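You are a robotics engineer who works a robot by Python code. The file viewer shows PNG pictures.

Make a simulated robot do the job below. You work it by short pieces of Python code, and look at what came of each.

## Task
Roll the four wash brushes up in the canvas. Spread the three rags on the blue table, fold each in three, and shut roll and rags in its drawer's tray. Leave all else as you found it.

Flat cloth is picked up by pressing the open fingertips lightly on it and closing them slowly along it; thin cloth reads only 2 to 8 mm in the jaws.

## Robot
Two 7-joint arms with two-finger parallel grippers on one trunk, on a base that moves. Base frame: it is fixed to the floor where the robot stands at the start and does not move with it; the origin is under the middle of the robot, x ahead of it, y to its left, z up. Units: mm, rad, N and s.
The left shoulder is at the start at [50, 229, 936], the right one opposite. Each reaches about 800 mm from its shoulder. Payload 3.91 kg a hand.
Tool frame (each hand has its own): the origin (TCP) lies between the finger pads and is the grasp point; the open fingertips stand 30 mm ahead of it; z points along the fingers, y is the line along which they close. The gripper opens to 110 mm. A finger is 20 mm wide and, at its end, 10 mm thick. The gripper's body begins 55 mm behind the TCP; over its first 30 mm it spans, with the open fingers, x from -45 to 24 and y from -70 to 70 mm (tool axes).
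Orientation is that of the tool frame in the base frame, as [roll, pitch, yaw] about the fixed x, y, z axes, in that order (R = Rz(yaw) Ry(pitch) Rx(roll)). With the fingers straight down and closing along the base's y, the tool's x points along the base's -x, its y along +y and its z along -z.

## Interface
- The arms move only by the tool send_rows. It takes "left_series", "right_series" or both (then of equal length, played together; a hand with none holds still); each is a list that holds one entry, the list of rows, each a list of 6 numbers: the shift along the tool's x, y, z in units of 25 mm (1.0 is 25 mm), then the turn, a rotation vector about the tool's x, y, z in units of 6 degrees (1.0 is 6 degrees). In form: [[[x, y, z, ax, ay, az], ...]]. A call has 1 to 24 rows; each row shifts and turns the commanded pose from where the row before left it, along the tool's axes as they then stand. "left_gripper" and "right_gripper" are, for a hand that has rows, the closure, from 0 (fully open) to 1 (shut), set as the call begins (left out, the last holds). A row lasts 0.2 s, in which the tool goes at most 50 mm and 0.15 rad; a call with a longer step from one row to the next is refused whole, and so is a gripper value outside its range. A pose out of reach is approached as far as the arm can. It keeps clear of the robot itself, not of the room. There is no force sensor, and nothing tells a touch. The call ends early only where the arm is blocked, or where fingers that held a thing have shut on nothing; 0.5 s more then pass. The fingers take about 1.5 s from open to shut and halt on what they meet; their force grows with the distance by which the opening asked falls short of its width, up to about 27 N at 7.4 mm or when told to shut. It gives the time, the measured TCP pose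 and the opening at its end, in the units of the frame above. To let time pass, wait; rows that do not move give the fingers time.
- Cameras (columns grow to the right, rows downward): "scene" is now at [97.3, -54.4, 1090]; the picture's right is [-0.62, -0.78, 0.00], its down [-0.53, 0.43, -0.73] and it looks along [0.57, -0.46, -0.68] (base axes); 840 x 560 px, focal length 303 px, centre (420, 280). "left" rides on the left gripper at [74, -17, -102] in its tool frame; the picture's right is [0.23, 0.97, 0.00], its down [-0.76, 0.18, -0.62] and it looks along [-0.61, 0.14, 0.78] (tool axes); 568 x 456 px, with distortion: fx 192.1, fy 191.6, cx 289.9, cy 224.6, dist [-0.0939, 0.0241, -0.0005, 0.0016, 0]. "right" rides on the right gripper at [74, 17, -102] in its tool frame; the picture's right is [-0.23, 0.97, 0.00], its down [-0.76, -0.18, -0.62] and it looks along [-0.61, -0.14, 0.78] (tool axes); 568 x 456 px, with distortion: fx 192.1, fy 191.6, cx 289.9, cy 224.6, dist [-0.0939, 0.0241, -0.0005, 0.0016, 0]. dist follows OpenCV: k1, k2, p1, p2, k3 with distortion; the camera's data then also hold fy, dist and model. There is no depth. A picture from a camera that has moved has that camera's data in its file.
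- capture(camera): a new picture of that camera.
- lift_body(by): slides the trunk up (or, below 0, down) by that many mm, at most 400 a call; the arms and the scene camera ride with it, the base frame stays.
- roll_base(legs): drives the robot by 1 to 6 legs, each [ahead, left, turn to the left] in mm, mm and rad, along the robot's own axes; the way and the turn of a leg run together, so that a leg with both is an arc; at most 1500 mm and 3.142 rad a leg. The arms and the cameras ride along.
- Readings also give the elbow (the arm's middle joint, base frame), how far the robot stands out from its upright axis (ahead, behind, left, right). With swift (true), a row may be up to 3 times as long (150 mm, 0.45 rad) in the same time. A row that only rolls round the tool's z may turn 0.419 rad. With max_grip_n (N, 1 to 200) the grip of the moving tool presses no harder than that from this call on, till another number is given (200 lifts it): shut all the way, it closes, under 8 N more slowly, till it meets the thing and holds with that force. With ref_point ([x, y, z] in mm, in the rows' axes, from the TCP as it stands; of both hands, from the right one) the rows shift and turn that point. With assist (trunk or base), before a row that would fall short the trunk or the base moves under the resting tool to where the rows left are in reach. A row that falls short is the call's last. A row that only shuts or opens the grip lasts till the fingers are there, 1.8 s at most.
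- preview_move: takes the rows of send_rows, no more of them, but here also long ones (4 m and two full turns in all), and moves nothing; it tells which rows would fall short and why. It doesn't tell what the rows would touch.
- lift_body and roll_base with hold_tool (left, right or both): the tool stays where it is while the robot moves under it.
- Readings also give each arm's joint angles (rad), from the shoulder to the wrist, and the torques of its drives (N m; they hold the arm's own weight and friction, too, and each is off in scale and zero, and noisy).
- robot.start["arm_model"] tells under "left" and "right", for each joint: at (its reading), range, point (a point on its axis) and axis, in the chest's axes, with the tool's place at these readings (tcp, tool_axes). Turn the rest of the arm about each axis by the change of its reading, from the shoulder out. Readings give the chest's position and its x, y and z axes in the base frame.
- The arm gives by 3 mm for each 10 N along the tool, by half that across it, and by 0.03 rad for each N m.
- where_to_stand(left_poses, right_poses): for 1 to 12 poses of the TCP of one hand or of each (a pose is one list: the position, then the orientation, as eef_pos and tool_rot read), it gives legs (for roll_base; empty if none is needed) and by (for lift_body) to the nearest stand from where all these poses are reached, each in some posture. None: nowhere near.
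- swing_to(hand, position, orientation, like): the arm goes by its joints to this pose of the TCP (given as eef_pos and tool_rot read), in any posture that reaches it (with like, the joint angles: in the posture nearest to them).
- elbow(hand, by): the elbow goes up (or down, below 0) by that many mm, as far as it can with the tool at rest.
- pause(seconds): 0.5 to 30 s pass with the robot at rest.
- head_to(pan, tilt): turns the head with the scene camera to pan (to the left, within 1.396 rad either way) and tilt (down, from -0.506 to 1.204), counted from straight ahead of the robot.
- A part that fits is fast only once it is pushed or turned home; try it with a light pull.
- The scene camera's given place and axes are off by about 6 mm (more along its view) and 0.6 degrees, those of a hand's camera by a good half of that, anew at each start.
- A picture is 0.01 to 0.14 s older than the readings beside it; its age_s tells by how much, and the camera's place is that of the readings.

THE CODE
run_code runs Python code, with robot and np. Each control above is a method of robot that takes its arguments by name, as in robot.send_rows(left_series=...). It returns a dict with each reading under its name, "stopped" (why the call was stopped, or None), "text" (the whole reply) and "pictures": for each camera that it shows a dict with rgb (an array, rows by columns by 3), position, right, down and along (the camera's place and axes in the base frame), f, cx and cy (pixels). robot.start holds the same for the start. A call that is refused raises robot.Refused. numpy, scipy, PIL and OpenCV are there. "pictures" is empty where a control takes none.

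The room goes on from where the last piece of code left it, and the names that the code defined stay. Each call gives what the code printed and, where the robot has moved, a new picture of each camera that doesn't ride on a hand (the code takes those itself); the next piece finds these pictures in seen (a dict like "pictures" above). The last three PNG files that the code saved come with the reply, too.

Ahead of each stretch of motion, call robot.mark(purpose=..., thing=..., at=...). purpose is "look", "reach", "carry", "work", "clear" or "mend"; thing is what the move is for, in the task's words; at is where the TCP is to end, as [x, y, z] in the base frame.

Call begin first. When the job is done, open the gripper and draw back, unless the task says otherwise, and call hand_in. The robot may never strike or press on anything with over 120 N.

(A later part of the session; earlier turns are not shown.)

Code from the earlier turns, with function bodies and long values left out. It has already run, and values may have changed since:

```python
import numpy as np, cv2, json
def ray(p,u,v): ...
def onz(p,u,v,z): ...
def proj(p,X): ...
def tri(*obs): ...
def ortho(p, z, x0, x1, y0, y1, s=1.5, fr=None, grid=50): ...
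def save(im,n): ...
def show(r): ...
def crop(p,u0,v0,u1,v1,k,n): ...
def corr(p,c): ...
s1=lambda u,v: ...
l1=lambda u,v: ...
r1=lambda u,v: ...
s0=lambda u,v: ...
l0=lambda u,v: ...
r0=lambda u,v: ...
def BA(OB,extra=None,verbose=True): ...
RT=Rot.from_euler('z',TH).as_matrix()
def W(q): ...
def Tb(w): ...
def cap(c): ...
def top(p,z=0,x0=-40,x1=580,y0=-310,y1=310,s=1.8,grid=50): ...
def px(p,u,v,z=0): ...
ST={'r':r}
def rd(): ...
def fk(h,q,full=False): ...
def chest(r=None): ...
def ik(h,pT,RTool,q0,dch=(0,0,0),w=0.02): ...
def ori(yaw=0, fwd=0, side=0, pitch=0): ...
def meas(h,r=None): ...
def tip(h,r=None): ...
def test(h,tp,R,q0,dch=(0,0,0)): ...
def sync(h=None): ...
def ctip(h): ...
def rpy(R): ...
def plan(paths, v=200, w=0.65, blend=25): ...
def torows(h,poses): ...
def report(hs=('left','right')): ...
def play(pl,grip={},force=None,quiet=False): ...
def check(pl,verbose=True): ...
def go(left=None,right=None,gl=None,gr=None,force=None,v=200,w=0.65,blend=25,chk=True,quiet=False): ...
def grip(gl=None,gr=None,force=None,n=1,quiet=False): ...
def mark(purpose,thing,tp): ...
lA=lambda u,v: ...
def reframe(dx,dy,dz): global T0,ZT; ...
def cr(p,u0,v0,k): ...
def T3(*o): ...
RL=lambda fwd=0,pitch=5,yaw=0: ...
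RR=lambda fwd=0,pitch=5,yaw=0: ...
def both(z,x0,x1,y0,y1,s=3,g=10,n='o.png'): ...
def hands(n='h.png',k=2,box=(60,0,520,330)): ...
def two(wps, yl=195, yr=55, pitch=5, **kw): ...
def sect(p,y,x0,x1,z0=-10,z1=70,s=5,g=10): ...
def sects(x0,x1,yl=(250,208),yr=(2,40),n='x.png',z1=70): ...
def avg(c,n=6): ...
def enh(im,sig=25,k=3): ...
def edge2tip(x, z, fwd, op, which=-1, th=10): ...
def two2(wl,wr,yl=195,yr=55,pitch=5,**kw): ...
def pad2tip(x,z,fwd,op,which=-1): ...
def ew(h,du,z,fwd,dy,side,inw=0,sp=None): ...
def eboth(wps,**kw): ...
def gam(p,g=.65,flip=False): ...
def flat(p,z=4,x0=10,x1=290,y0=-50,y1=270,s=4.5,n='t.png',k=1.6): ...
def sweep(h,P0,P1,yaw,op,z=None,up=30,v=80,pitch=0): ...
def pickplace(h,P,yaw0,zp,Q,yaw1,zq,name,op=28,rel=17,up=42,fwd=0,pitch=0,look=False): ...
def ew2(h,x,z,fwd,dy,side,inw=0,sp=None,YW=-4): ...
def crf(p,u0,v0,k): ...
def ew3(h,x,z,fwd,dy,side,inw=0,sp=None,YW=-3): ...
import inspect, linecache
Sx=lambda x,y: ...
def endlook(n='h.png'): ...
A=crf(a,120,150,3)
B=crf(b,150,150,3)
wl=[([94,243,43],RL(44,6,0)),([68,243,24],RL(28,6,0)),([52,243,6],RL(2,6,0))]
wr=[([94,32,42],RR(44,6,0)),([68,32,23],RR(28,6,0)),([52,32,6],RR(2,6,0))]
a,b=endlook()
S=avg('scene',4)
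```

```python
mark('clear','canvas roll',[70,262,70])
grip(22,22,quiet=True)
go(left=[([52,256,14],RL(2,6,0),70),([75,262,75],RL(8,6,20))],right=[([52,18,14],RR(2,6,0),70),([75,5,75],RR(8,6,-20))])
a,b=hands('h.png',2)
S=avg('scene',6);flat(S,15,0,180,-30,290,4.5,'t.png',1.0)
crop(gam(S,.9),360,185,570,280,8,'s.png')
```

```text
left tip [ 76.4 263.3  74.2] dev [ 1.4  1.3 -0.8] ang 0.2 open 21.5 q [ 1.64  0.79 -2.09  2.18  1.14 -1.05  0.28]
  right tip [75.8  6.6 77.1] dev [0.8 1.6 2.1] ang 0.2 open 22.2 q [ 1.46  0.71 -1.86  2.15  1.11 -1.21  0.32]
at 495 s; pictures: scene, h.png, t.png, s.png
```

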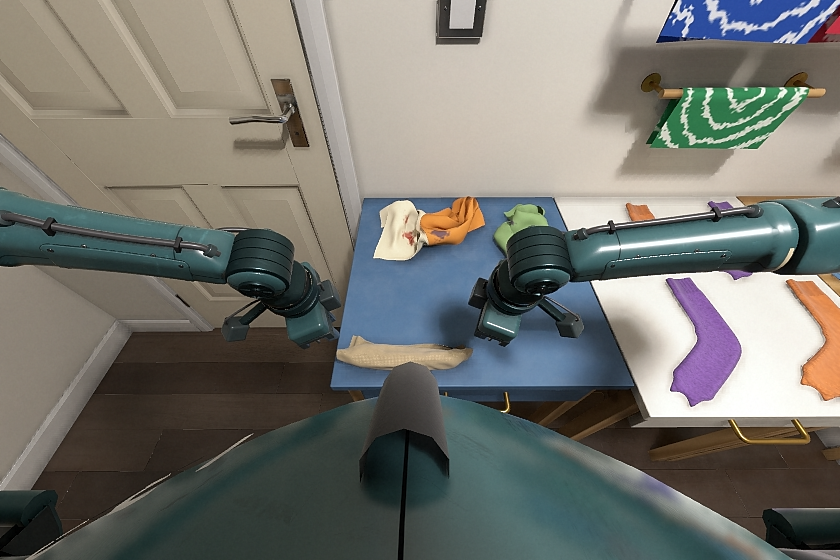

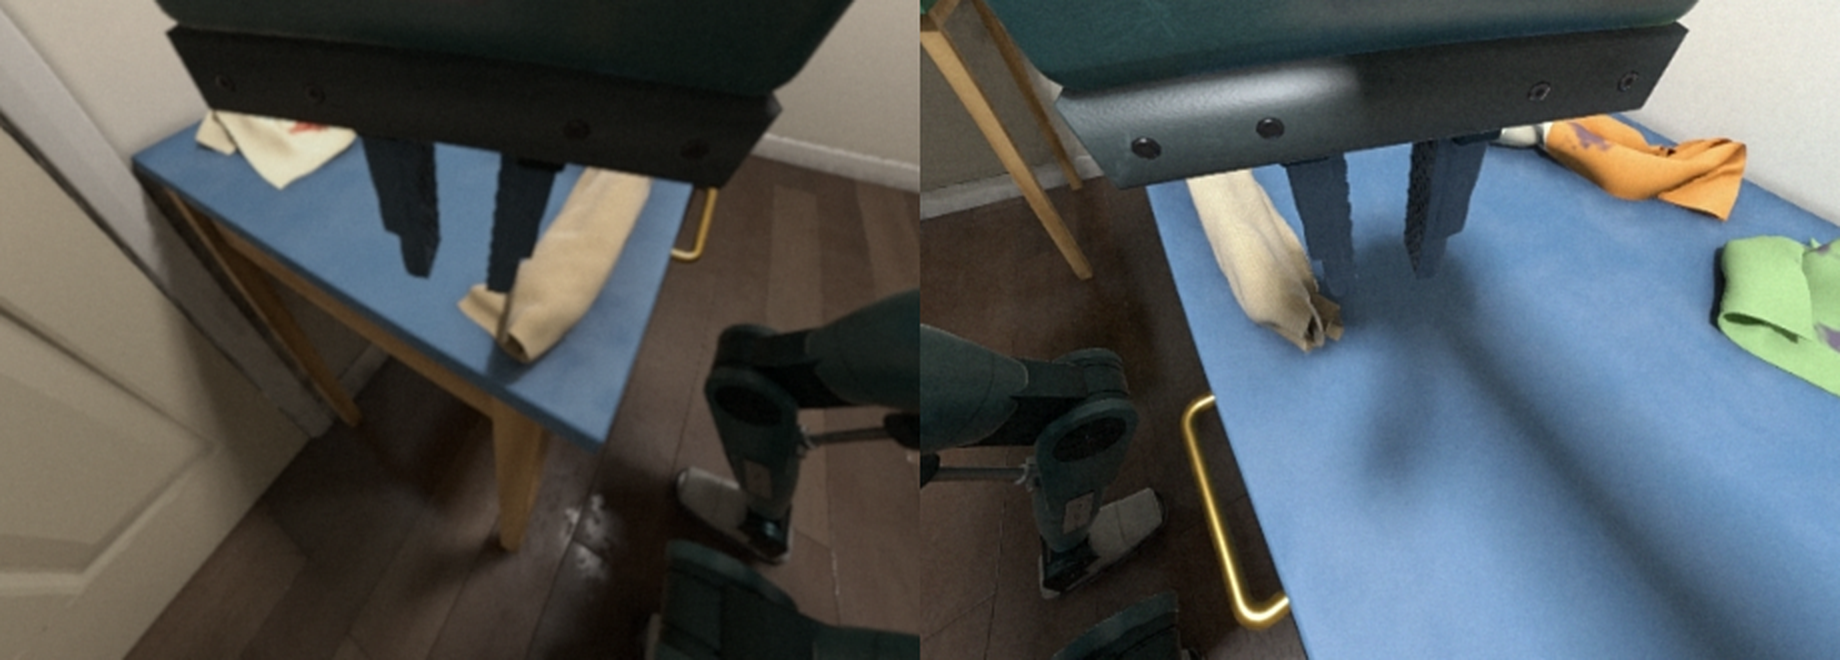

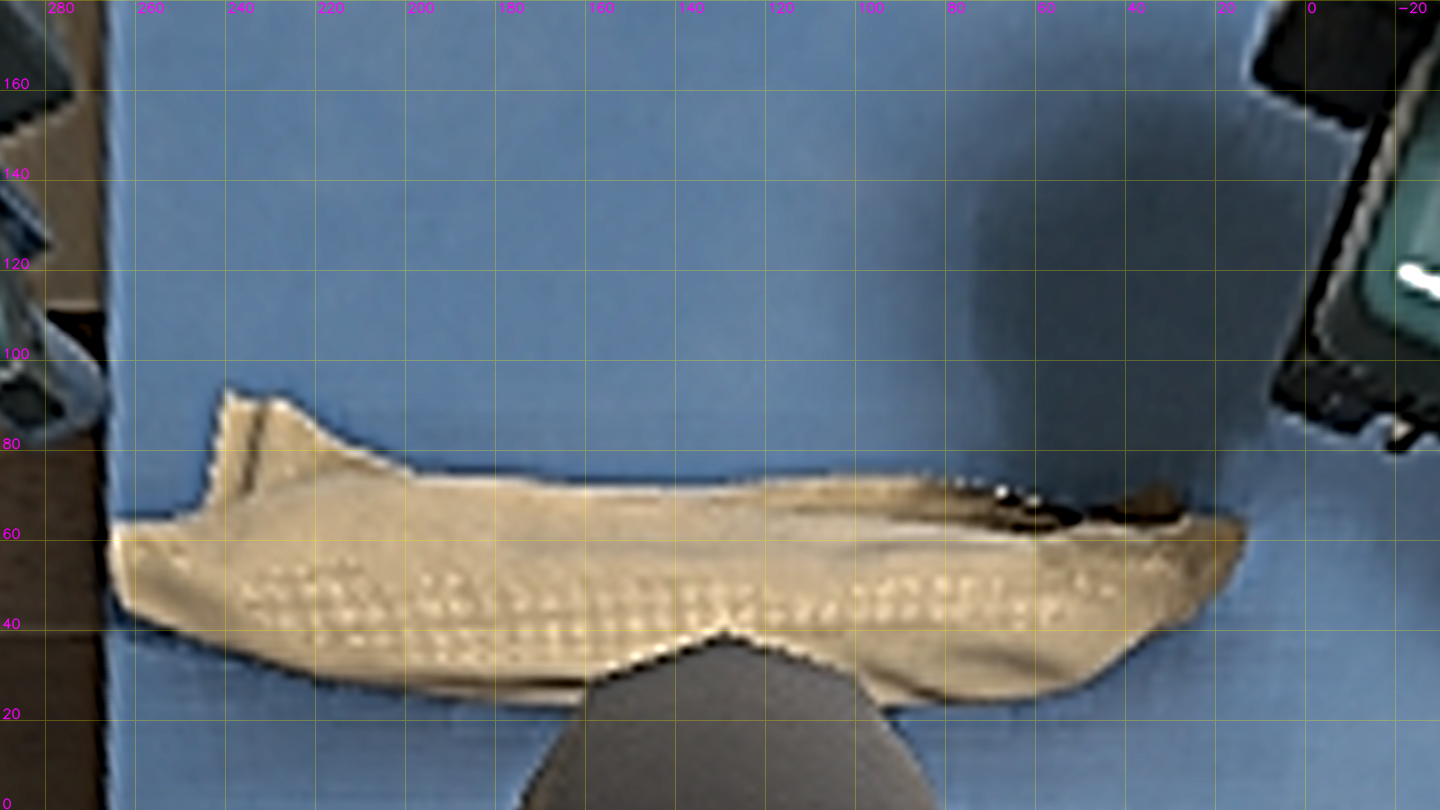

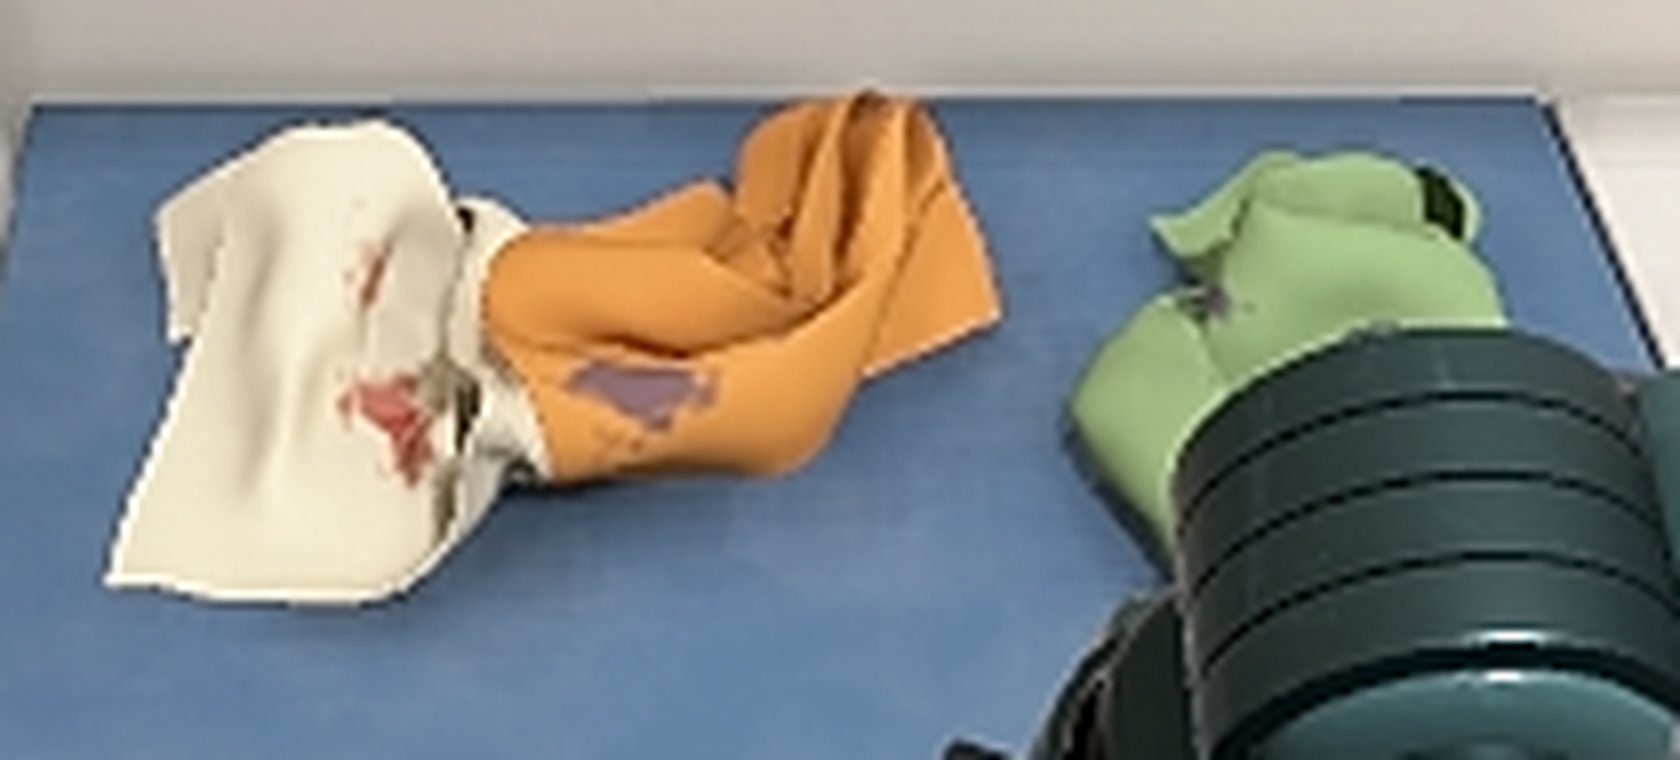

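```python
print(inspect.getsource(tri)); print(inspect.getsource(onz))
def hpix(p,u,v,off): # from hands() picture
    return (p,520-1-((u-off+.5)/2-.5),330-1-((v+.5)/2-.5))
def ray(o):
    p,u,v=o;P0=px(p,u,v,0);P1=px(p,u,v,-300);return P0,(P1-P0)/np.linalg.norm(P1-P0)
cy=Tb(chest()[0])[1];print(Tb(chest()[0]))
for la,rb in [((752,400),(1090,435)),((708,385),(1138,425)),((680,490),(1165,495))]:
    P,d=ray(hpix(a,*la,0));Q,e=ray(hpix(b,*rb,920));Q[1]=2*cy-Q[1];e[1]*=-1
    t=np.linalg.lstsq(np.c_[d,-e],Q-P,rcond=None)[0];print((P+t[0]*d).round(),(Q+t[1]*e).round())
print(ST['r']['text'][:1800])
```

```text
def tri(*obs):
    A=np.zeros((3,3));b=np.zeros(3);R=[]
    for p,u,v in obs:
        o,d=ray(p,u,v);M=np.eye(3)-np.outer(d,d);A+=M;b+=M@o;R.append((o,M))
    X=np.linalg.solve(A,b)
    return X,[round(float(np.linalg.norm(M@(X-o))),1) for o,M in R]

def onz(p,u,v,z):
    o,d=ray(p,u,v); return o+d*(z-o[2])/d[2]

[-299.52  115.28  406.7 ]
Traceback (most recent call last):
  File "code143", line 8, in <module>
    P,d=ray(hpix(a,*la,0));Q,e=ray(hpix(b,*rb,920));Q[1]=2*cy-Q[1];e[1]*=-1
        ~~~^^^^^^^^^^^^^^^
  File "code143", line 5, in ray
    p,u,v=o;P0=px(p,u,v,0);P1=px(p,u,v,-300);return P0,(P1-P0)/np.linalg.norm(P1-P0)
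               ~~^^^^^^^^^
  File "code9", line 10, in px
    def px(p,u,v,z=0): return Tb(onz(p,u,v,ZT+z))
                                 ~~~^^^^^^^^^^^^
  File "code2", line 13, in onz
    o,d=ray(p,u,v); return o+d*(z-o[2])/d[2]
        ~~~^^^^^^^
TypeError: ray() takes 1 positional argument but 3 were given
at 495 s; pictures: none, as the robot has not moved
```

```python
import ast
def restore(name):
    last=None
    for i in range(1,143):
        src=''.join(linecache.getlines('code%d'%i))
        if not src: continue
        try: t=ast.parse(src)
        except: continue
        for n in t.body:
            if isinstance(n,ast.FunctionDef) and n.name==name: last=(i,ast.get_source_segment(src,n))
    print(last[0]);print(last[1]);exec(last[1],globals())
restore('ray')
def rayT(o):
    p,u,v=o;P0=px(p,u,v,0);P1=px(p,u,v,-300);return P0,(P1-P0)/np.linalg.norm(P1-P0)
for la,rb in [((752,400),(1090,435)),((708,385),(1138,425)),((680,490),(1165,495))]:
    P_,d_=rayT(hpix(a,*la,0));Q_,e_=rayT(hpix(b,*rb,920));Q_[1]=2*cy-Q_[1];e_[1]*=-1
    t_=np.linalg.lstsq(np.c_[d_,-e_],Q_-P_,rcond=None)[0];print((P_+t_[0]*d_).round(),(Q_+t_[1]*e_).round())
print(ST['r']['text'][:1800])
# names that I may have overwritten
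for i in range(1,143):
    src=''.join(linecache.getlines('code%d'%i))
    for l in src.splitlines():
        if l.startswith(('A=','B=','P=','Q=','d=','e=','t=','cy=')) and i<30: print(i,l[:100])
```

```text
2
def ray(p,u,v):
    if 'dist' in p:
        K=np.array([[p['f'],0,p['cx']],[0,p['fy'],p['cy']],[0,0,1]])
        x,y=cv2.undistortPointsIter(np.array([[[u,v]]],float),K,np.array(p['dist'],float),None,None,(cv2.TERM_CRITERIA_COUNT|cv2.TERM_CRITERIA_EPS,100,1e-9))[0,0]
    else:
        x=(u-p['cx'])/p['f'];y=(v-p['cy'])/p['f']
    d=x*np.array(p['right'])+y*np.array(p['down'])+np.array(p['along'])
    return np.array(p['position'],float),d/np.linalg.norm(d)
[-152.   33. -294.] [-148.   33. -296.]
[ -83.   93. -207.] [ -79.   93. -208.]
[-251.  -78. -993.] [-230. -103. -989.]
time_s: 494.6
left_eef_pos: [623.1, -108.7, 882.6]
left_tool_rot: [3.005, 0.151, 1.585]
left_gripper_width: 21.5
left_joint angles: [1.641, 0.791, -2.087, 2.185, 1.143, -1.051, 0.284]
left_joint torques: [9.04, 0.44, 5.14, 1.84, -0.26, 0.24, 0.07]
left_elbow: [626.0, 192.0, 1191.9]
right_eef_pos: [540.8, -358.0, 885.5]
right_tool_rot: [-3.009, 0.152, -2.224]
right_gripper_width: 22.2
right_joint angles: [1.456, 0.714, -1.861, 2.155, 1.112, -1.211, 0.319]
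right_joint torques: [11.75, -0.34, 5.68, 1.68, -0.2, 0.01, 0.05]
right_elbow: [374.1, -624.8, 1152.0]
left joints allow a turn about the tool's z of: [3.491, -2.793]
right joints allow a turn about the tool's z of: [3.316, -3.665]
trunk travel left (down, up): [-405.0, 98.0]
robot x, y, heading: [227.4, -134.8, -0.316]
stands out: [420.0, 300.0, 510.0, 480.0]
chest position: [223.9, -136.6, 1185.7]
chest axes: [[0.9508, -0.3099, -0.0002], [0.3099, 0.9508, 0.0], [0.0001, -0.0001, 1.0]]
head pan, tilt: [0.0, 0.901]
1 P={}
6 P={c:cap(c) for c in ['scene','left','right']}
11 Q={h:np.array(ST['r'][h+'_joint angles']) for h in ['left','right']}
at 495 s; pictures: none, as the robot has not moved
```

```python
mark('reach','green rag',[76,-200,75])
r=robot.roll_base(legs=[[0,-205,0]]);ST['r']=r;sync();print(r['stopped'],Tb(chest()[0]),(RT.T@chest()[1]).round(3));report()
S=avg('scene',8)
uv=proj(S,W(np.array([[540,270,0],[250,-270,0.]])));print(uv)
crop(gam(S,.9),290,185,510,290,8,'s.png')
save(top(S,5,200,560,-290,290,2.8,20),'t.png')
```

```text
None [-299.9   -90.81  406.6 ] [[ 1.  0.  0.]
 [-0.  1.  0.]
 [ 0.  0.  1.]]
  left tip [77.1 55.3 74.1] dev [0. 0. 0.] ang 0.0 open 21.5 q [ 1.64  0.79 -2.09  2.18  1.14 -1.05  0.28]
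  right tip [  75.  -201.7   77. ] dev [0. 0. 0.] ang 0.0 open 22.2 q [ 1.46  0.71 -1.86  2.15  1.11 -1.21  0.32]
[[289.99 197.81]
 [494.63 275.01]]
at 497 s; pictures: scene, s.png, t.png
```

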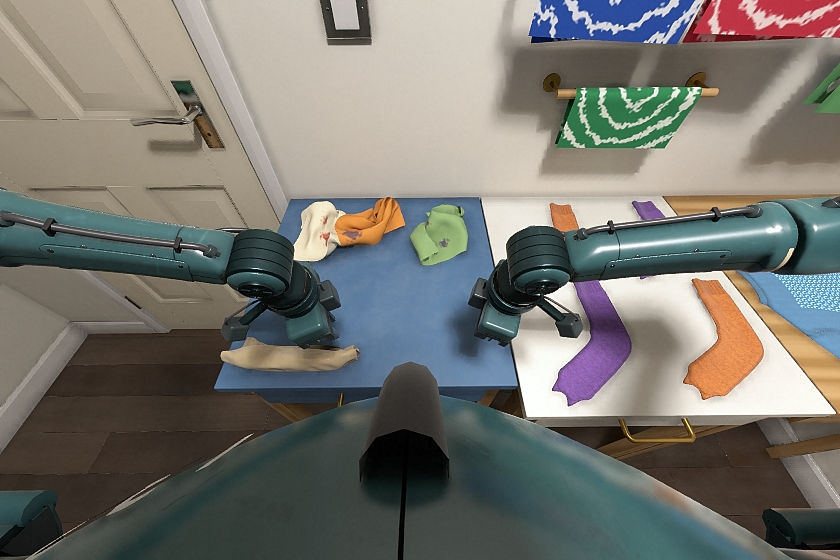

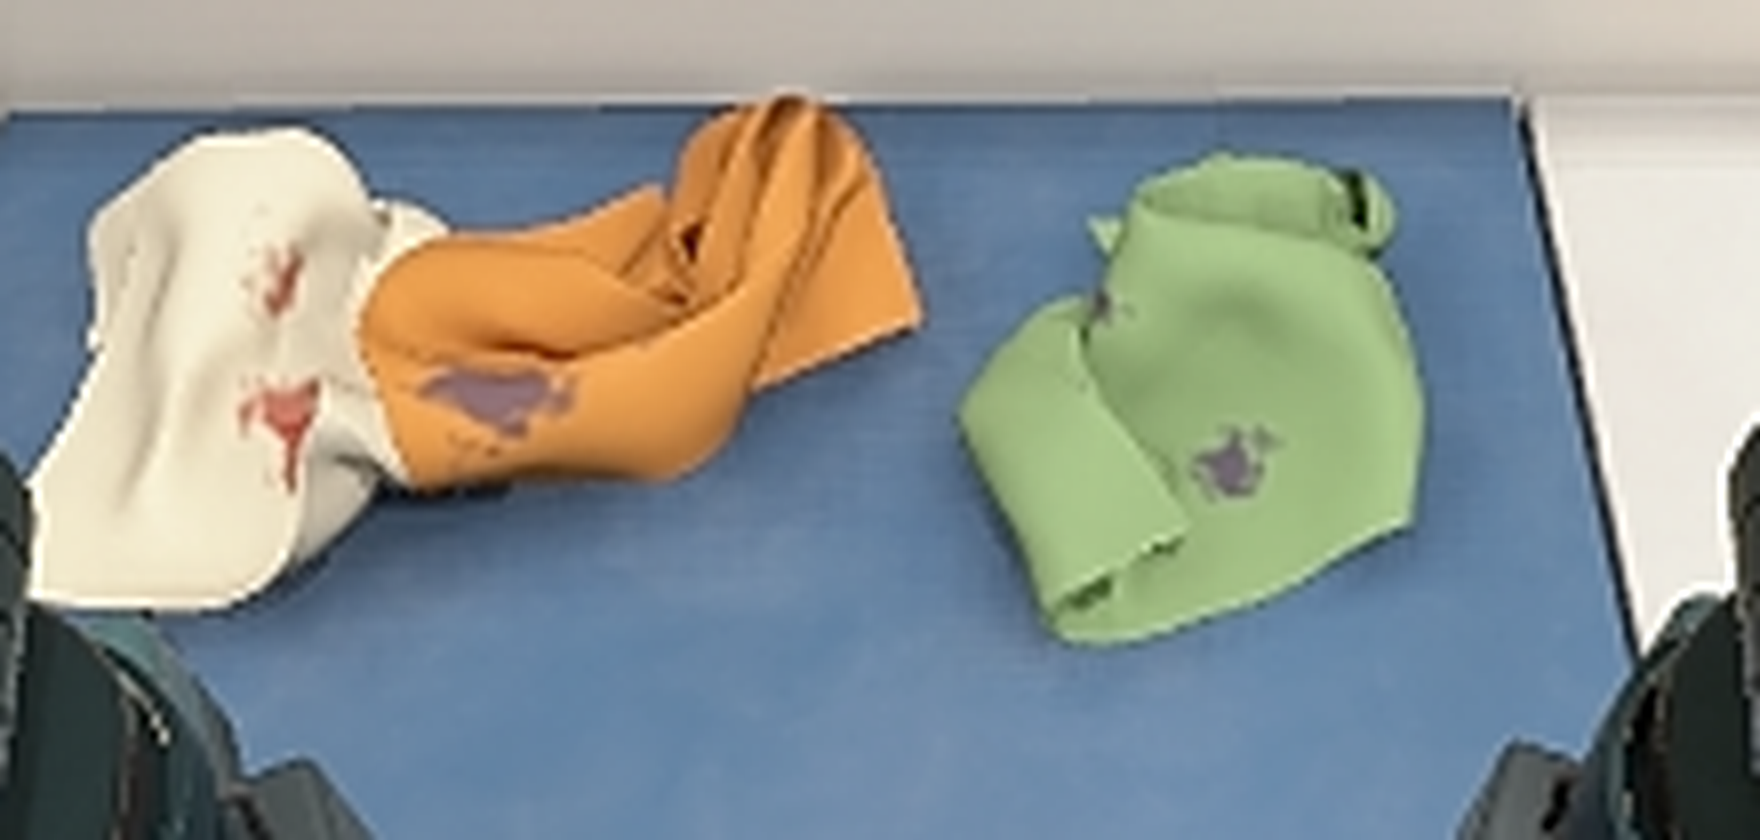

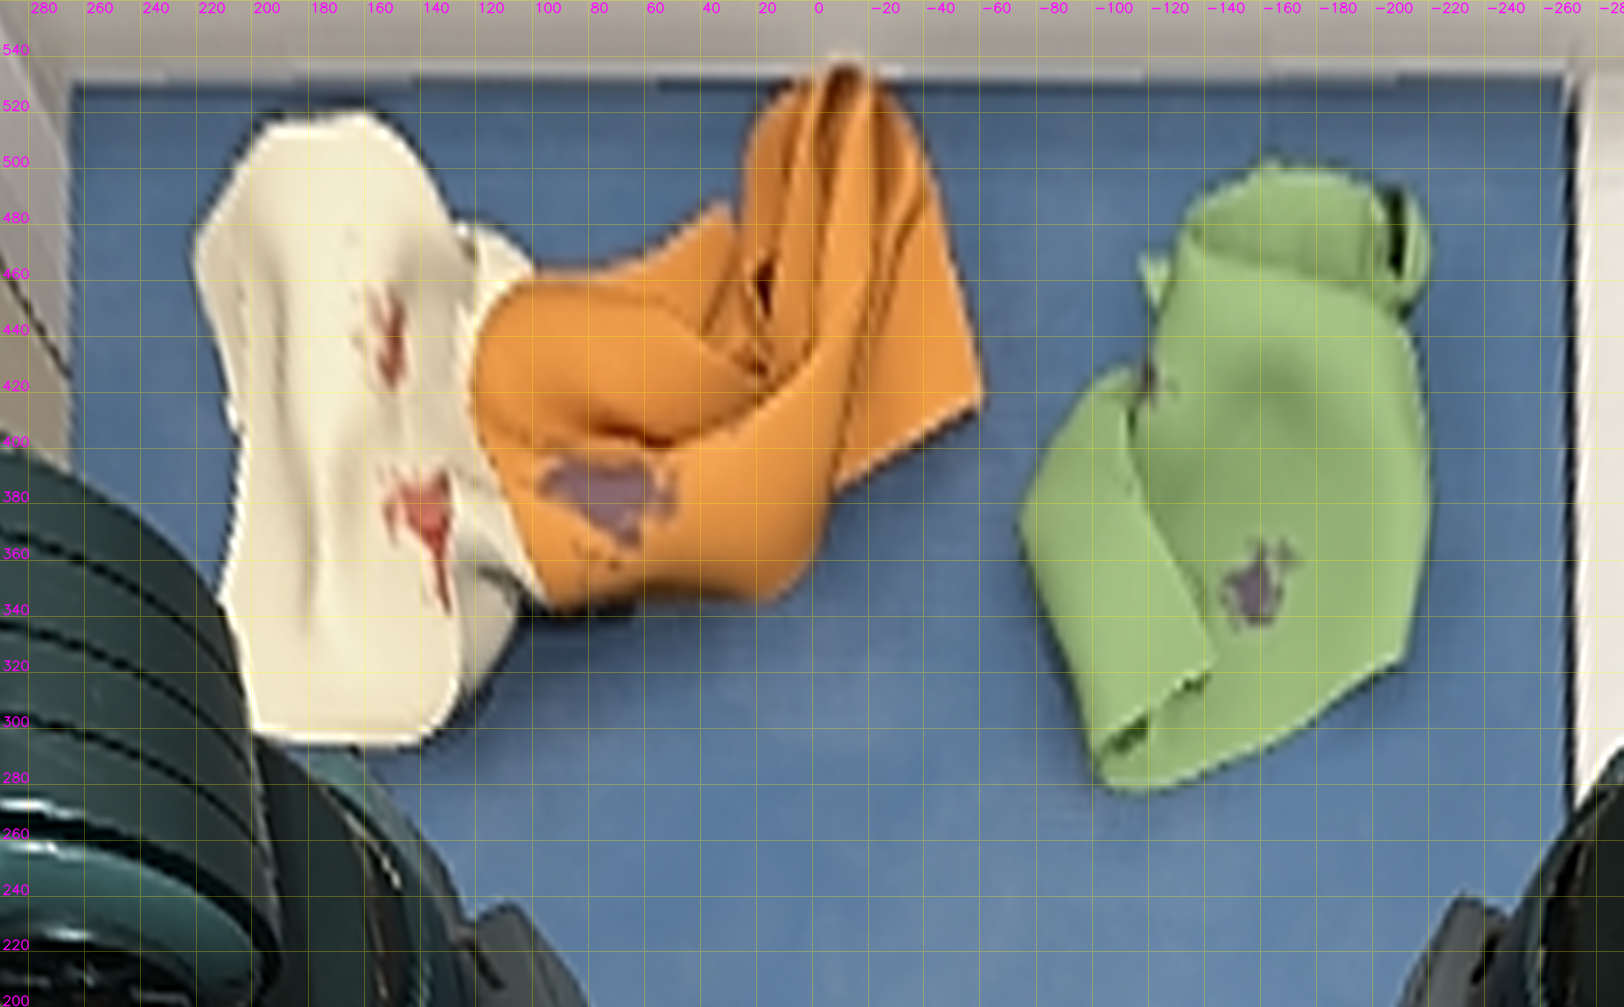

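```python
mark('reach','green rag',[300,-222,48])
go(left=[([280,-55,60],ori(-35,pitch=30))],right=[([295,-228,48],ori(50,pitch=30))],gl=24,gr=24)
def look2(n='h.png',k=3,box=(130,130,440,400),g=.75):
    a=avg('left',4);b=avg('right',4);u0,v0,u1,v1=box
    im=np.hstack([gam(a,g,True)['rgb'][v0:v1,u0:u1],gam(b,g+.15,True)['rgb'][v0:v1,u0:u1]])
    save(cv2.resize(im,None,fx=k,fy=k,interpolation=cv2.INTER_CUBIC),n)
    global A,B
    A=crf(a,u0,v0,k);B_=crf(b,u0,v0,k);B=lambda u,v:B_(u-(u1-u0)*k,v)
    return a,b
a,b=look2()
```

```text
left tip [280.4 -55.5  59.8] dev [ 0.4 -0.5 -0.2] ang 0.2 open 24.4 q [ 1.41  0.42 -1.85  1.45  1.13 -0.77  0.65]
  right tip [ 295.2 -228.1   47.4] dev [ 0.2 -0.1 -0.6] ang 0.1 open 22.2 q [ 1.28  0.63 -1.66  1.33  1.5  -0.75 -0.2 ]
at 499 s; pictures: scene, h.png
```

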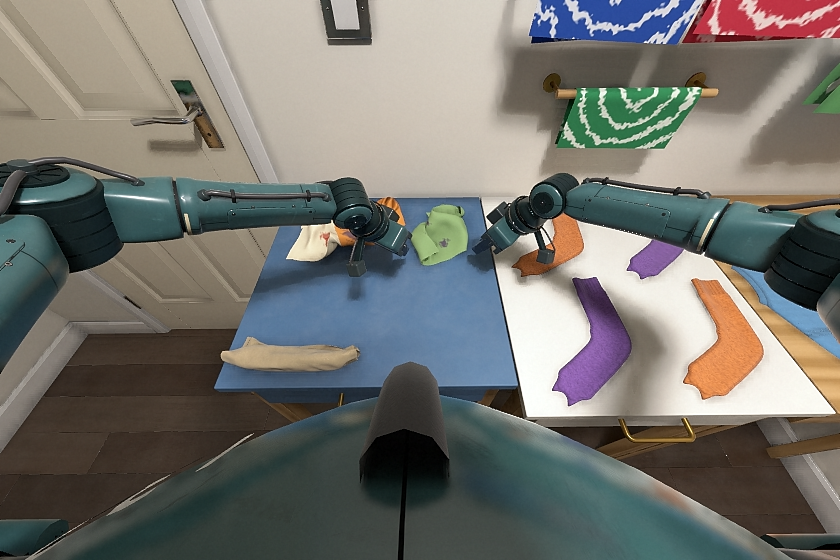

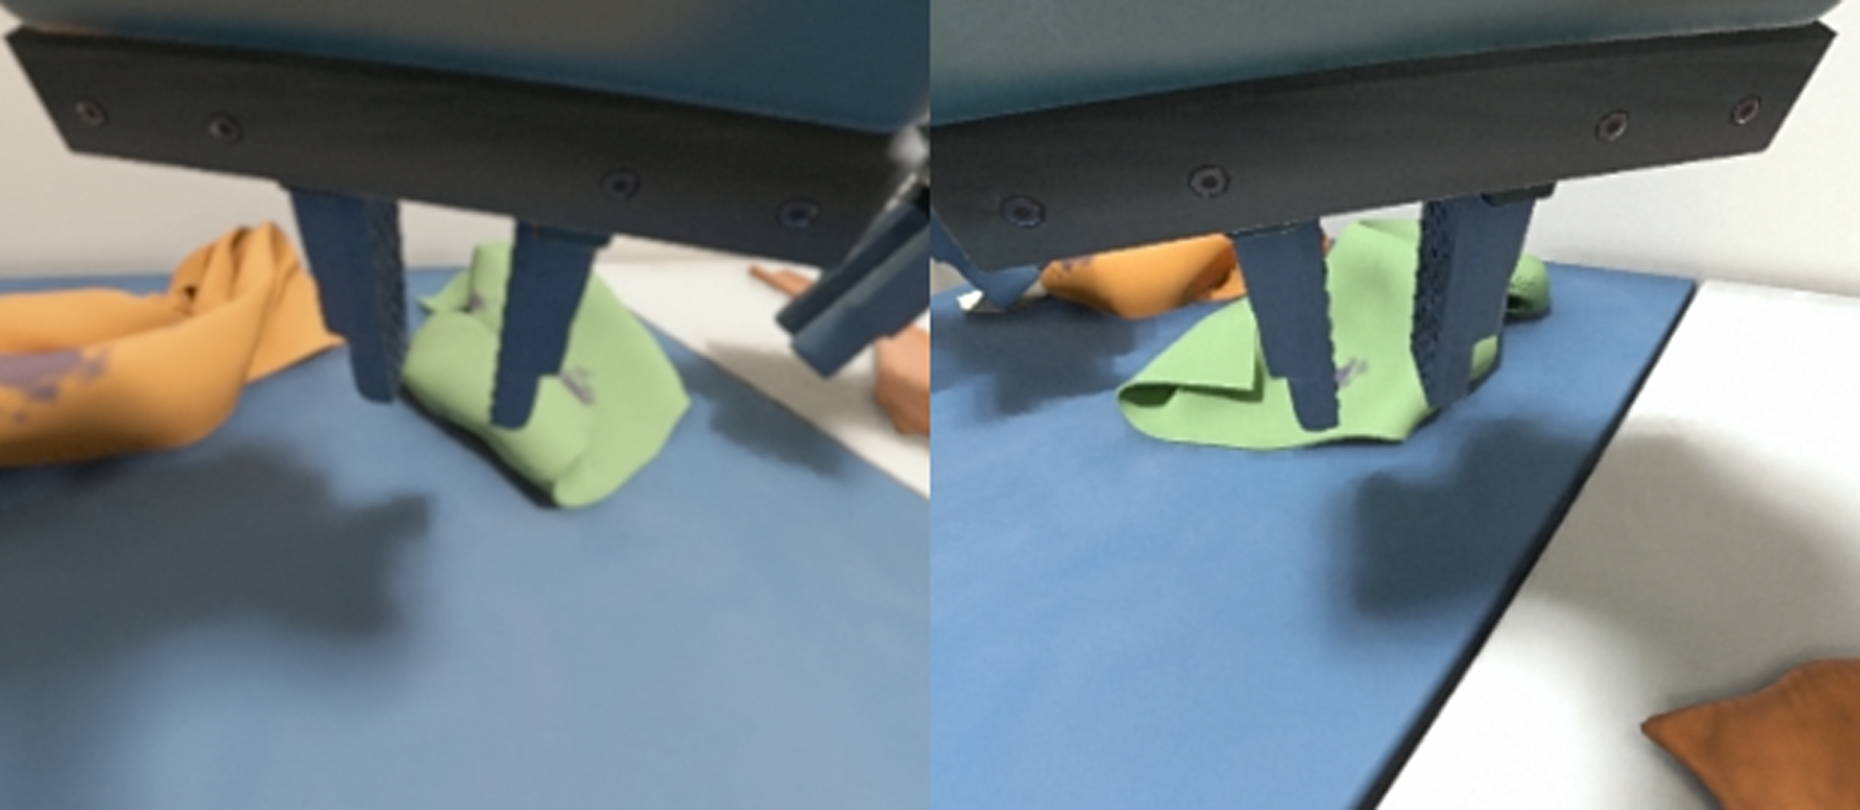

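```python
a=avg('left',10);b=avg('right',10)
def zoom(p,u0,v0,u1,v1,k,n,g=.9,flip=True,sh=1.0):
    im=gam(p,g,flip)['rgb'][v0:v1,u0:u1];im=cv2.resize(im,None,fx=k,fy=k,interpolation=cv2.INTER_CUBIC).astype(float)
    im=im+sh*(im-cv2.GaussianBlur(im,(0,0),2.0*k));save(np.clip(im,0,255).astype(np.uint8),n)
    return crf(p,u0,v0,k) if flip else cr(p,u0,v0,k)
ZB=zoom(b,180,195,345,290,10,'b.png',1.2)
ZA=zoom(a,250,205,370,305,10,'a.png',1.0)
SS=cr(S,290,185,8)
print('C1',T3(B(1403,440),SS(1412,523),A(690,402)))
print('C2',T3(B(1254,391),SS(1186,528)))
print('loop',T3(B(1118,392),SS(1050,620),A(555,492)))
```

```text
C1 (array([ 323.5, -212. ,    4.6]), [0.7, 1.2, 1.9])
C2 (array([ 317.4, -142.8,    9.6]), [1.1, 1.1])
loop (array([ 279.3, -100.8,   13.6]), [2.1, 0.9, 2.0])
at 499 s; pictures: b.png, a.png
```

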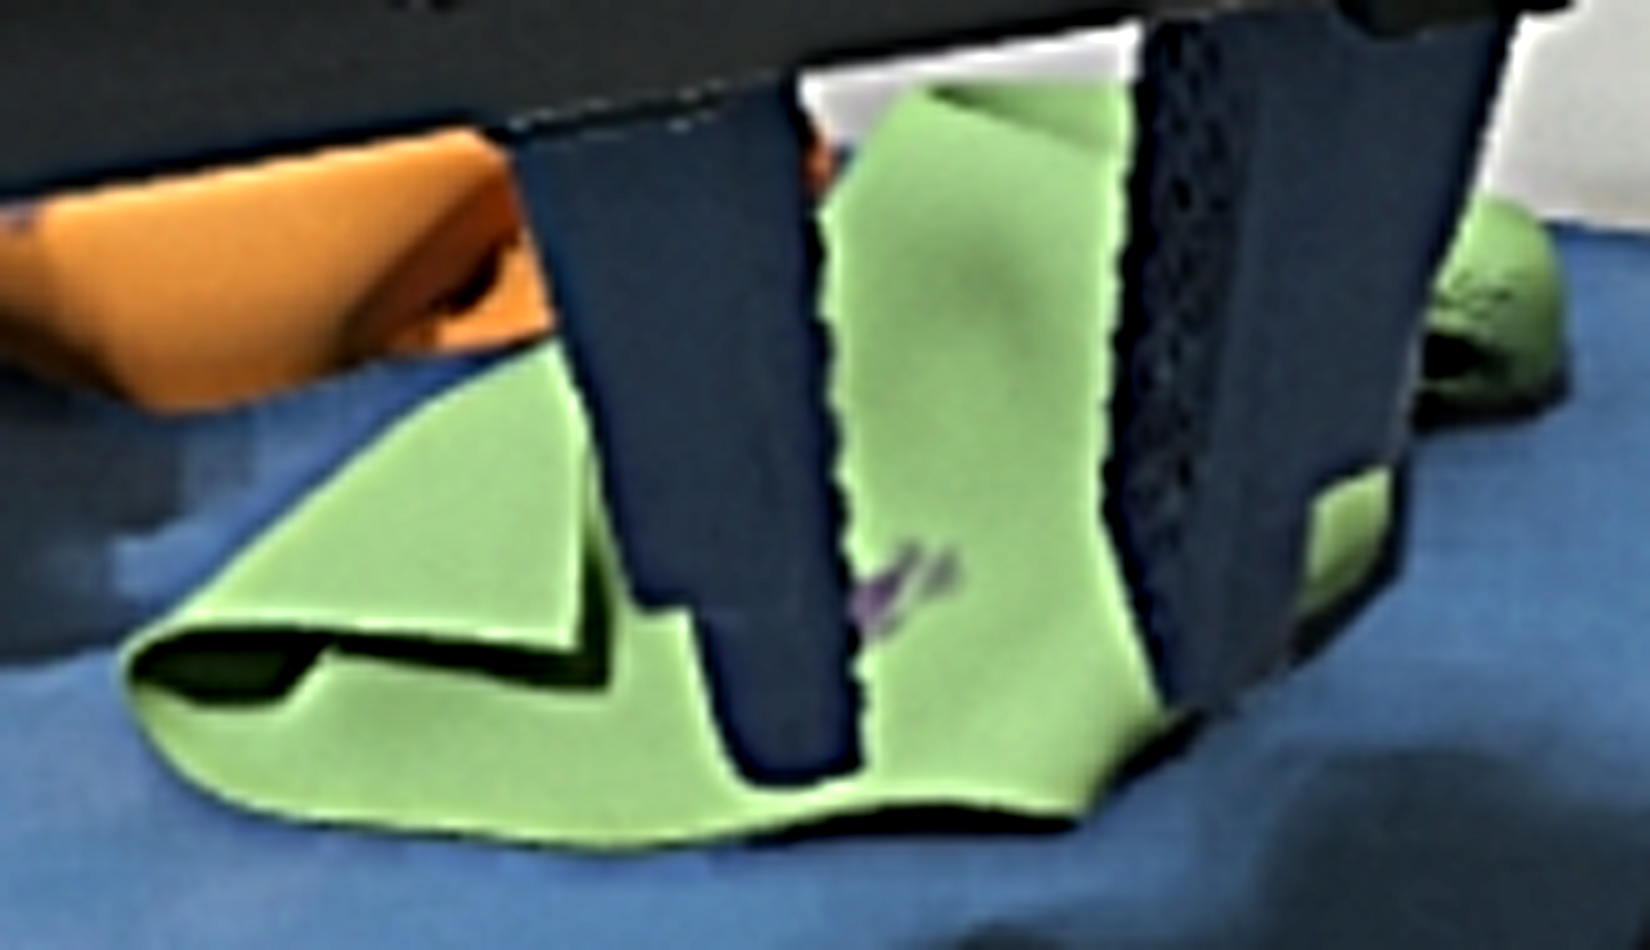

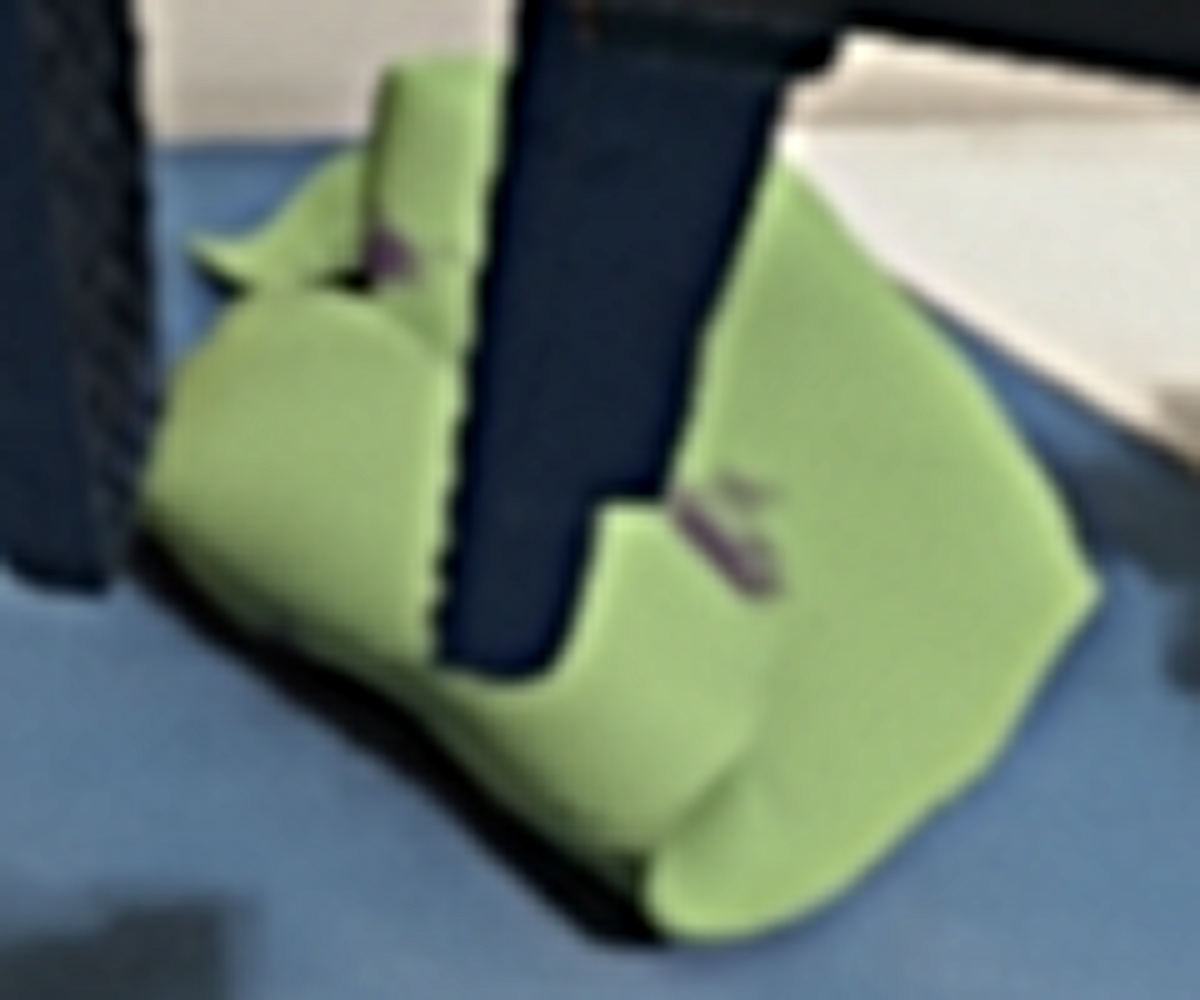

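```python
R0=ori(-20,pitch=28)
mark('work','green rag',[300,-38,22])
go(left=[([335,-140,42],R0),([350,-156,24],R0),([350,-156,8],R0,70)],gl=0,blend=10)
go(left=[([336,-120,8.5],R0),([322,-88,18],R0),([306,-48,14],R0),([285,-25,42],R0)],v=90,blend=12)
a,b=look2()
S=avg('scene',6);flat(S,5,200,520,-270,30,4,'t.png',.8)
```

```text
left tip [ 350.  -156.3    8.4] dev [-0.  -0.3  0.4] ang 0.2 open 0.0 q [ 1.23 -0.19 -1.73  0.52  1.22 -0.79  0.55]
  left tip [285.2 -25.5  41.6] dev [ 0.2 -0.5 -0.4] ang 0.1 open 0.0 q [ 1.39  0.42 -1.86  1.43  1.03 -0.86  0.94]
at 502 s; pictures: scene, h.png, t.png
```

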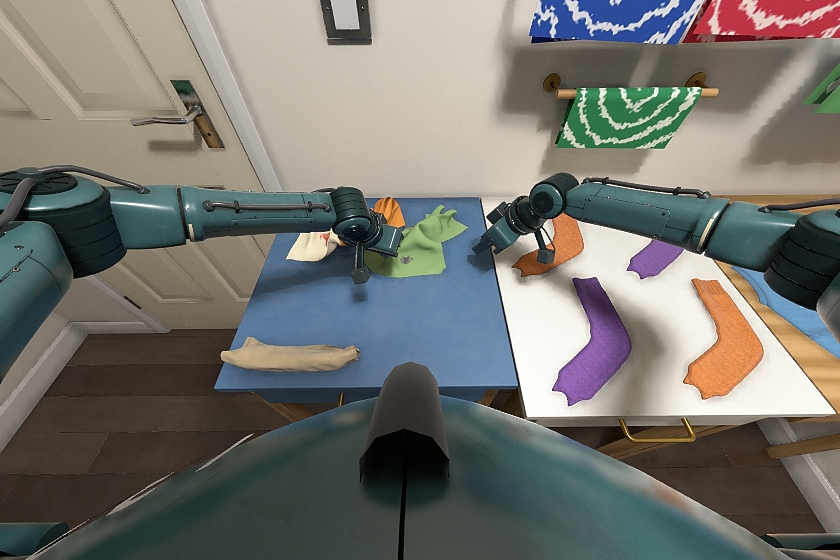

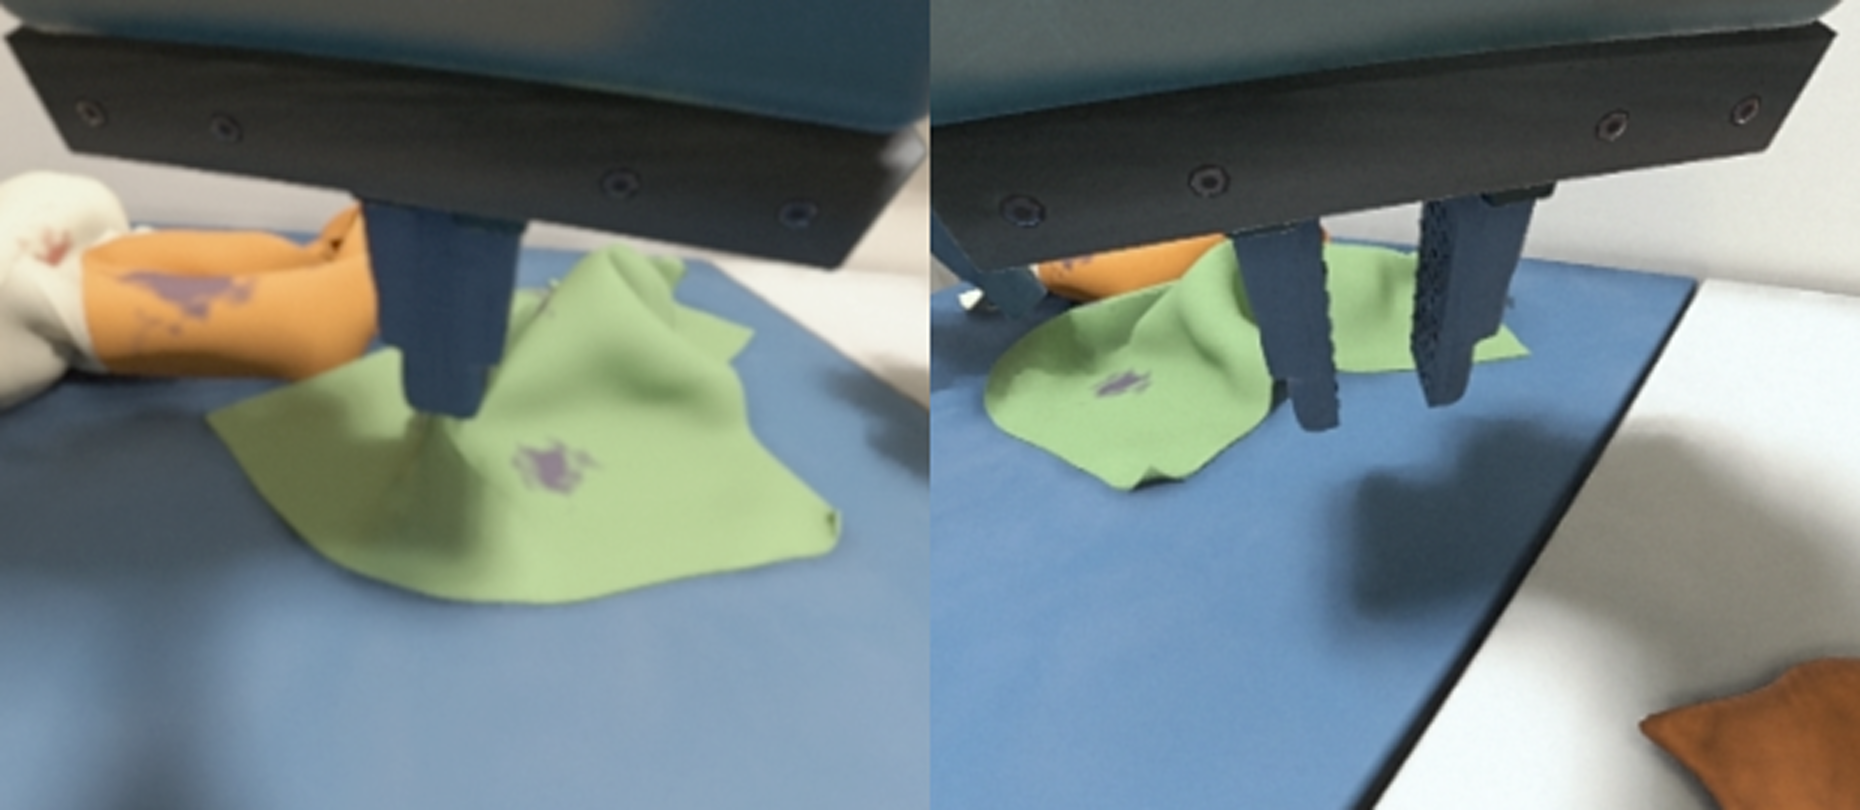

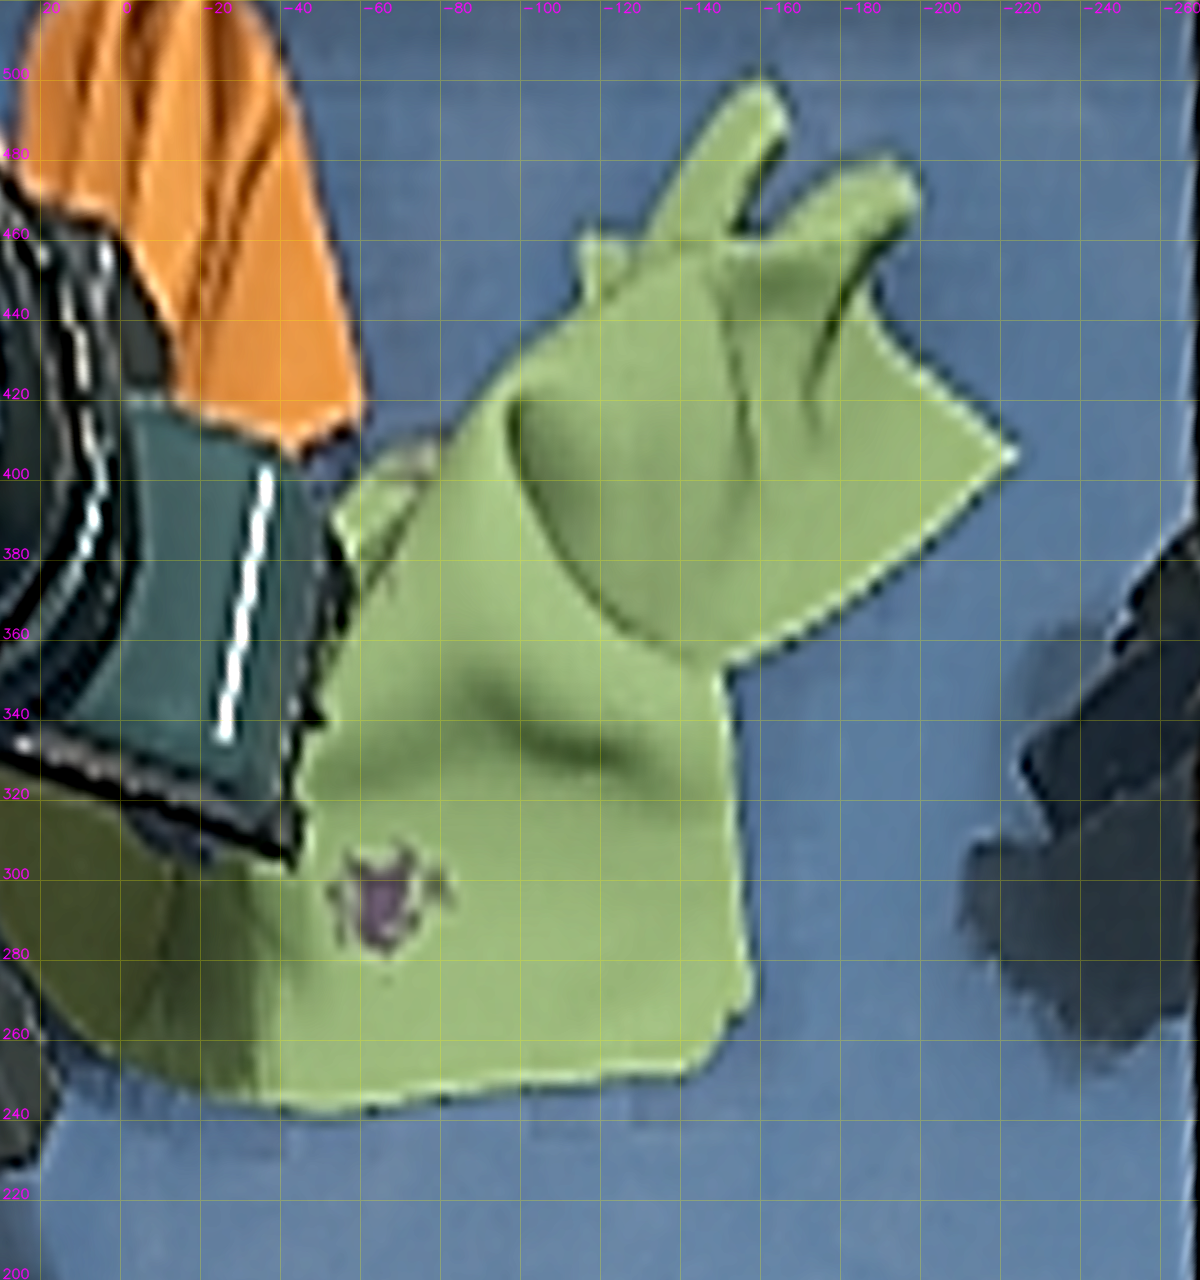

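```python
a=avg('left',10);b=avg('right',10)
ZB=zoom(b,120,190,260,305,10,'b.png',1.0)
ZA=zoom(a,185,215,420,340,7,'a.png',.8)
ZS=zoom(S,345,200,480,290,10,'s.png',.8,False)
```

```text
at 502 s; pictures: b.png, a.png, s.png
```

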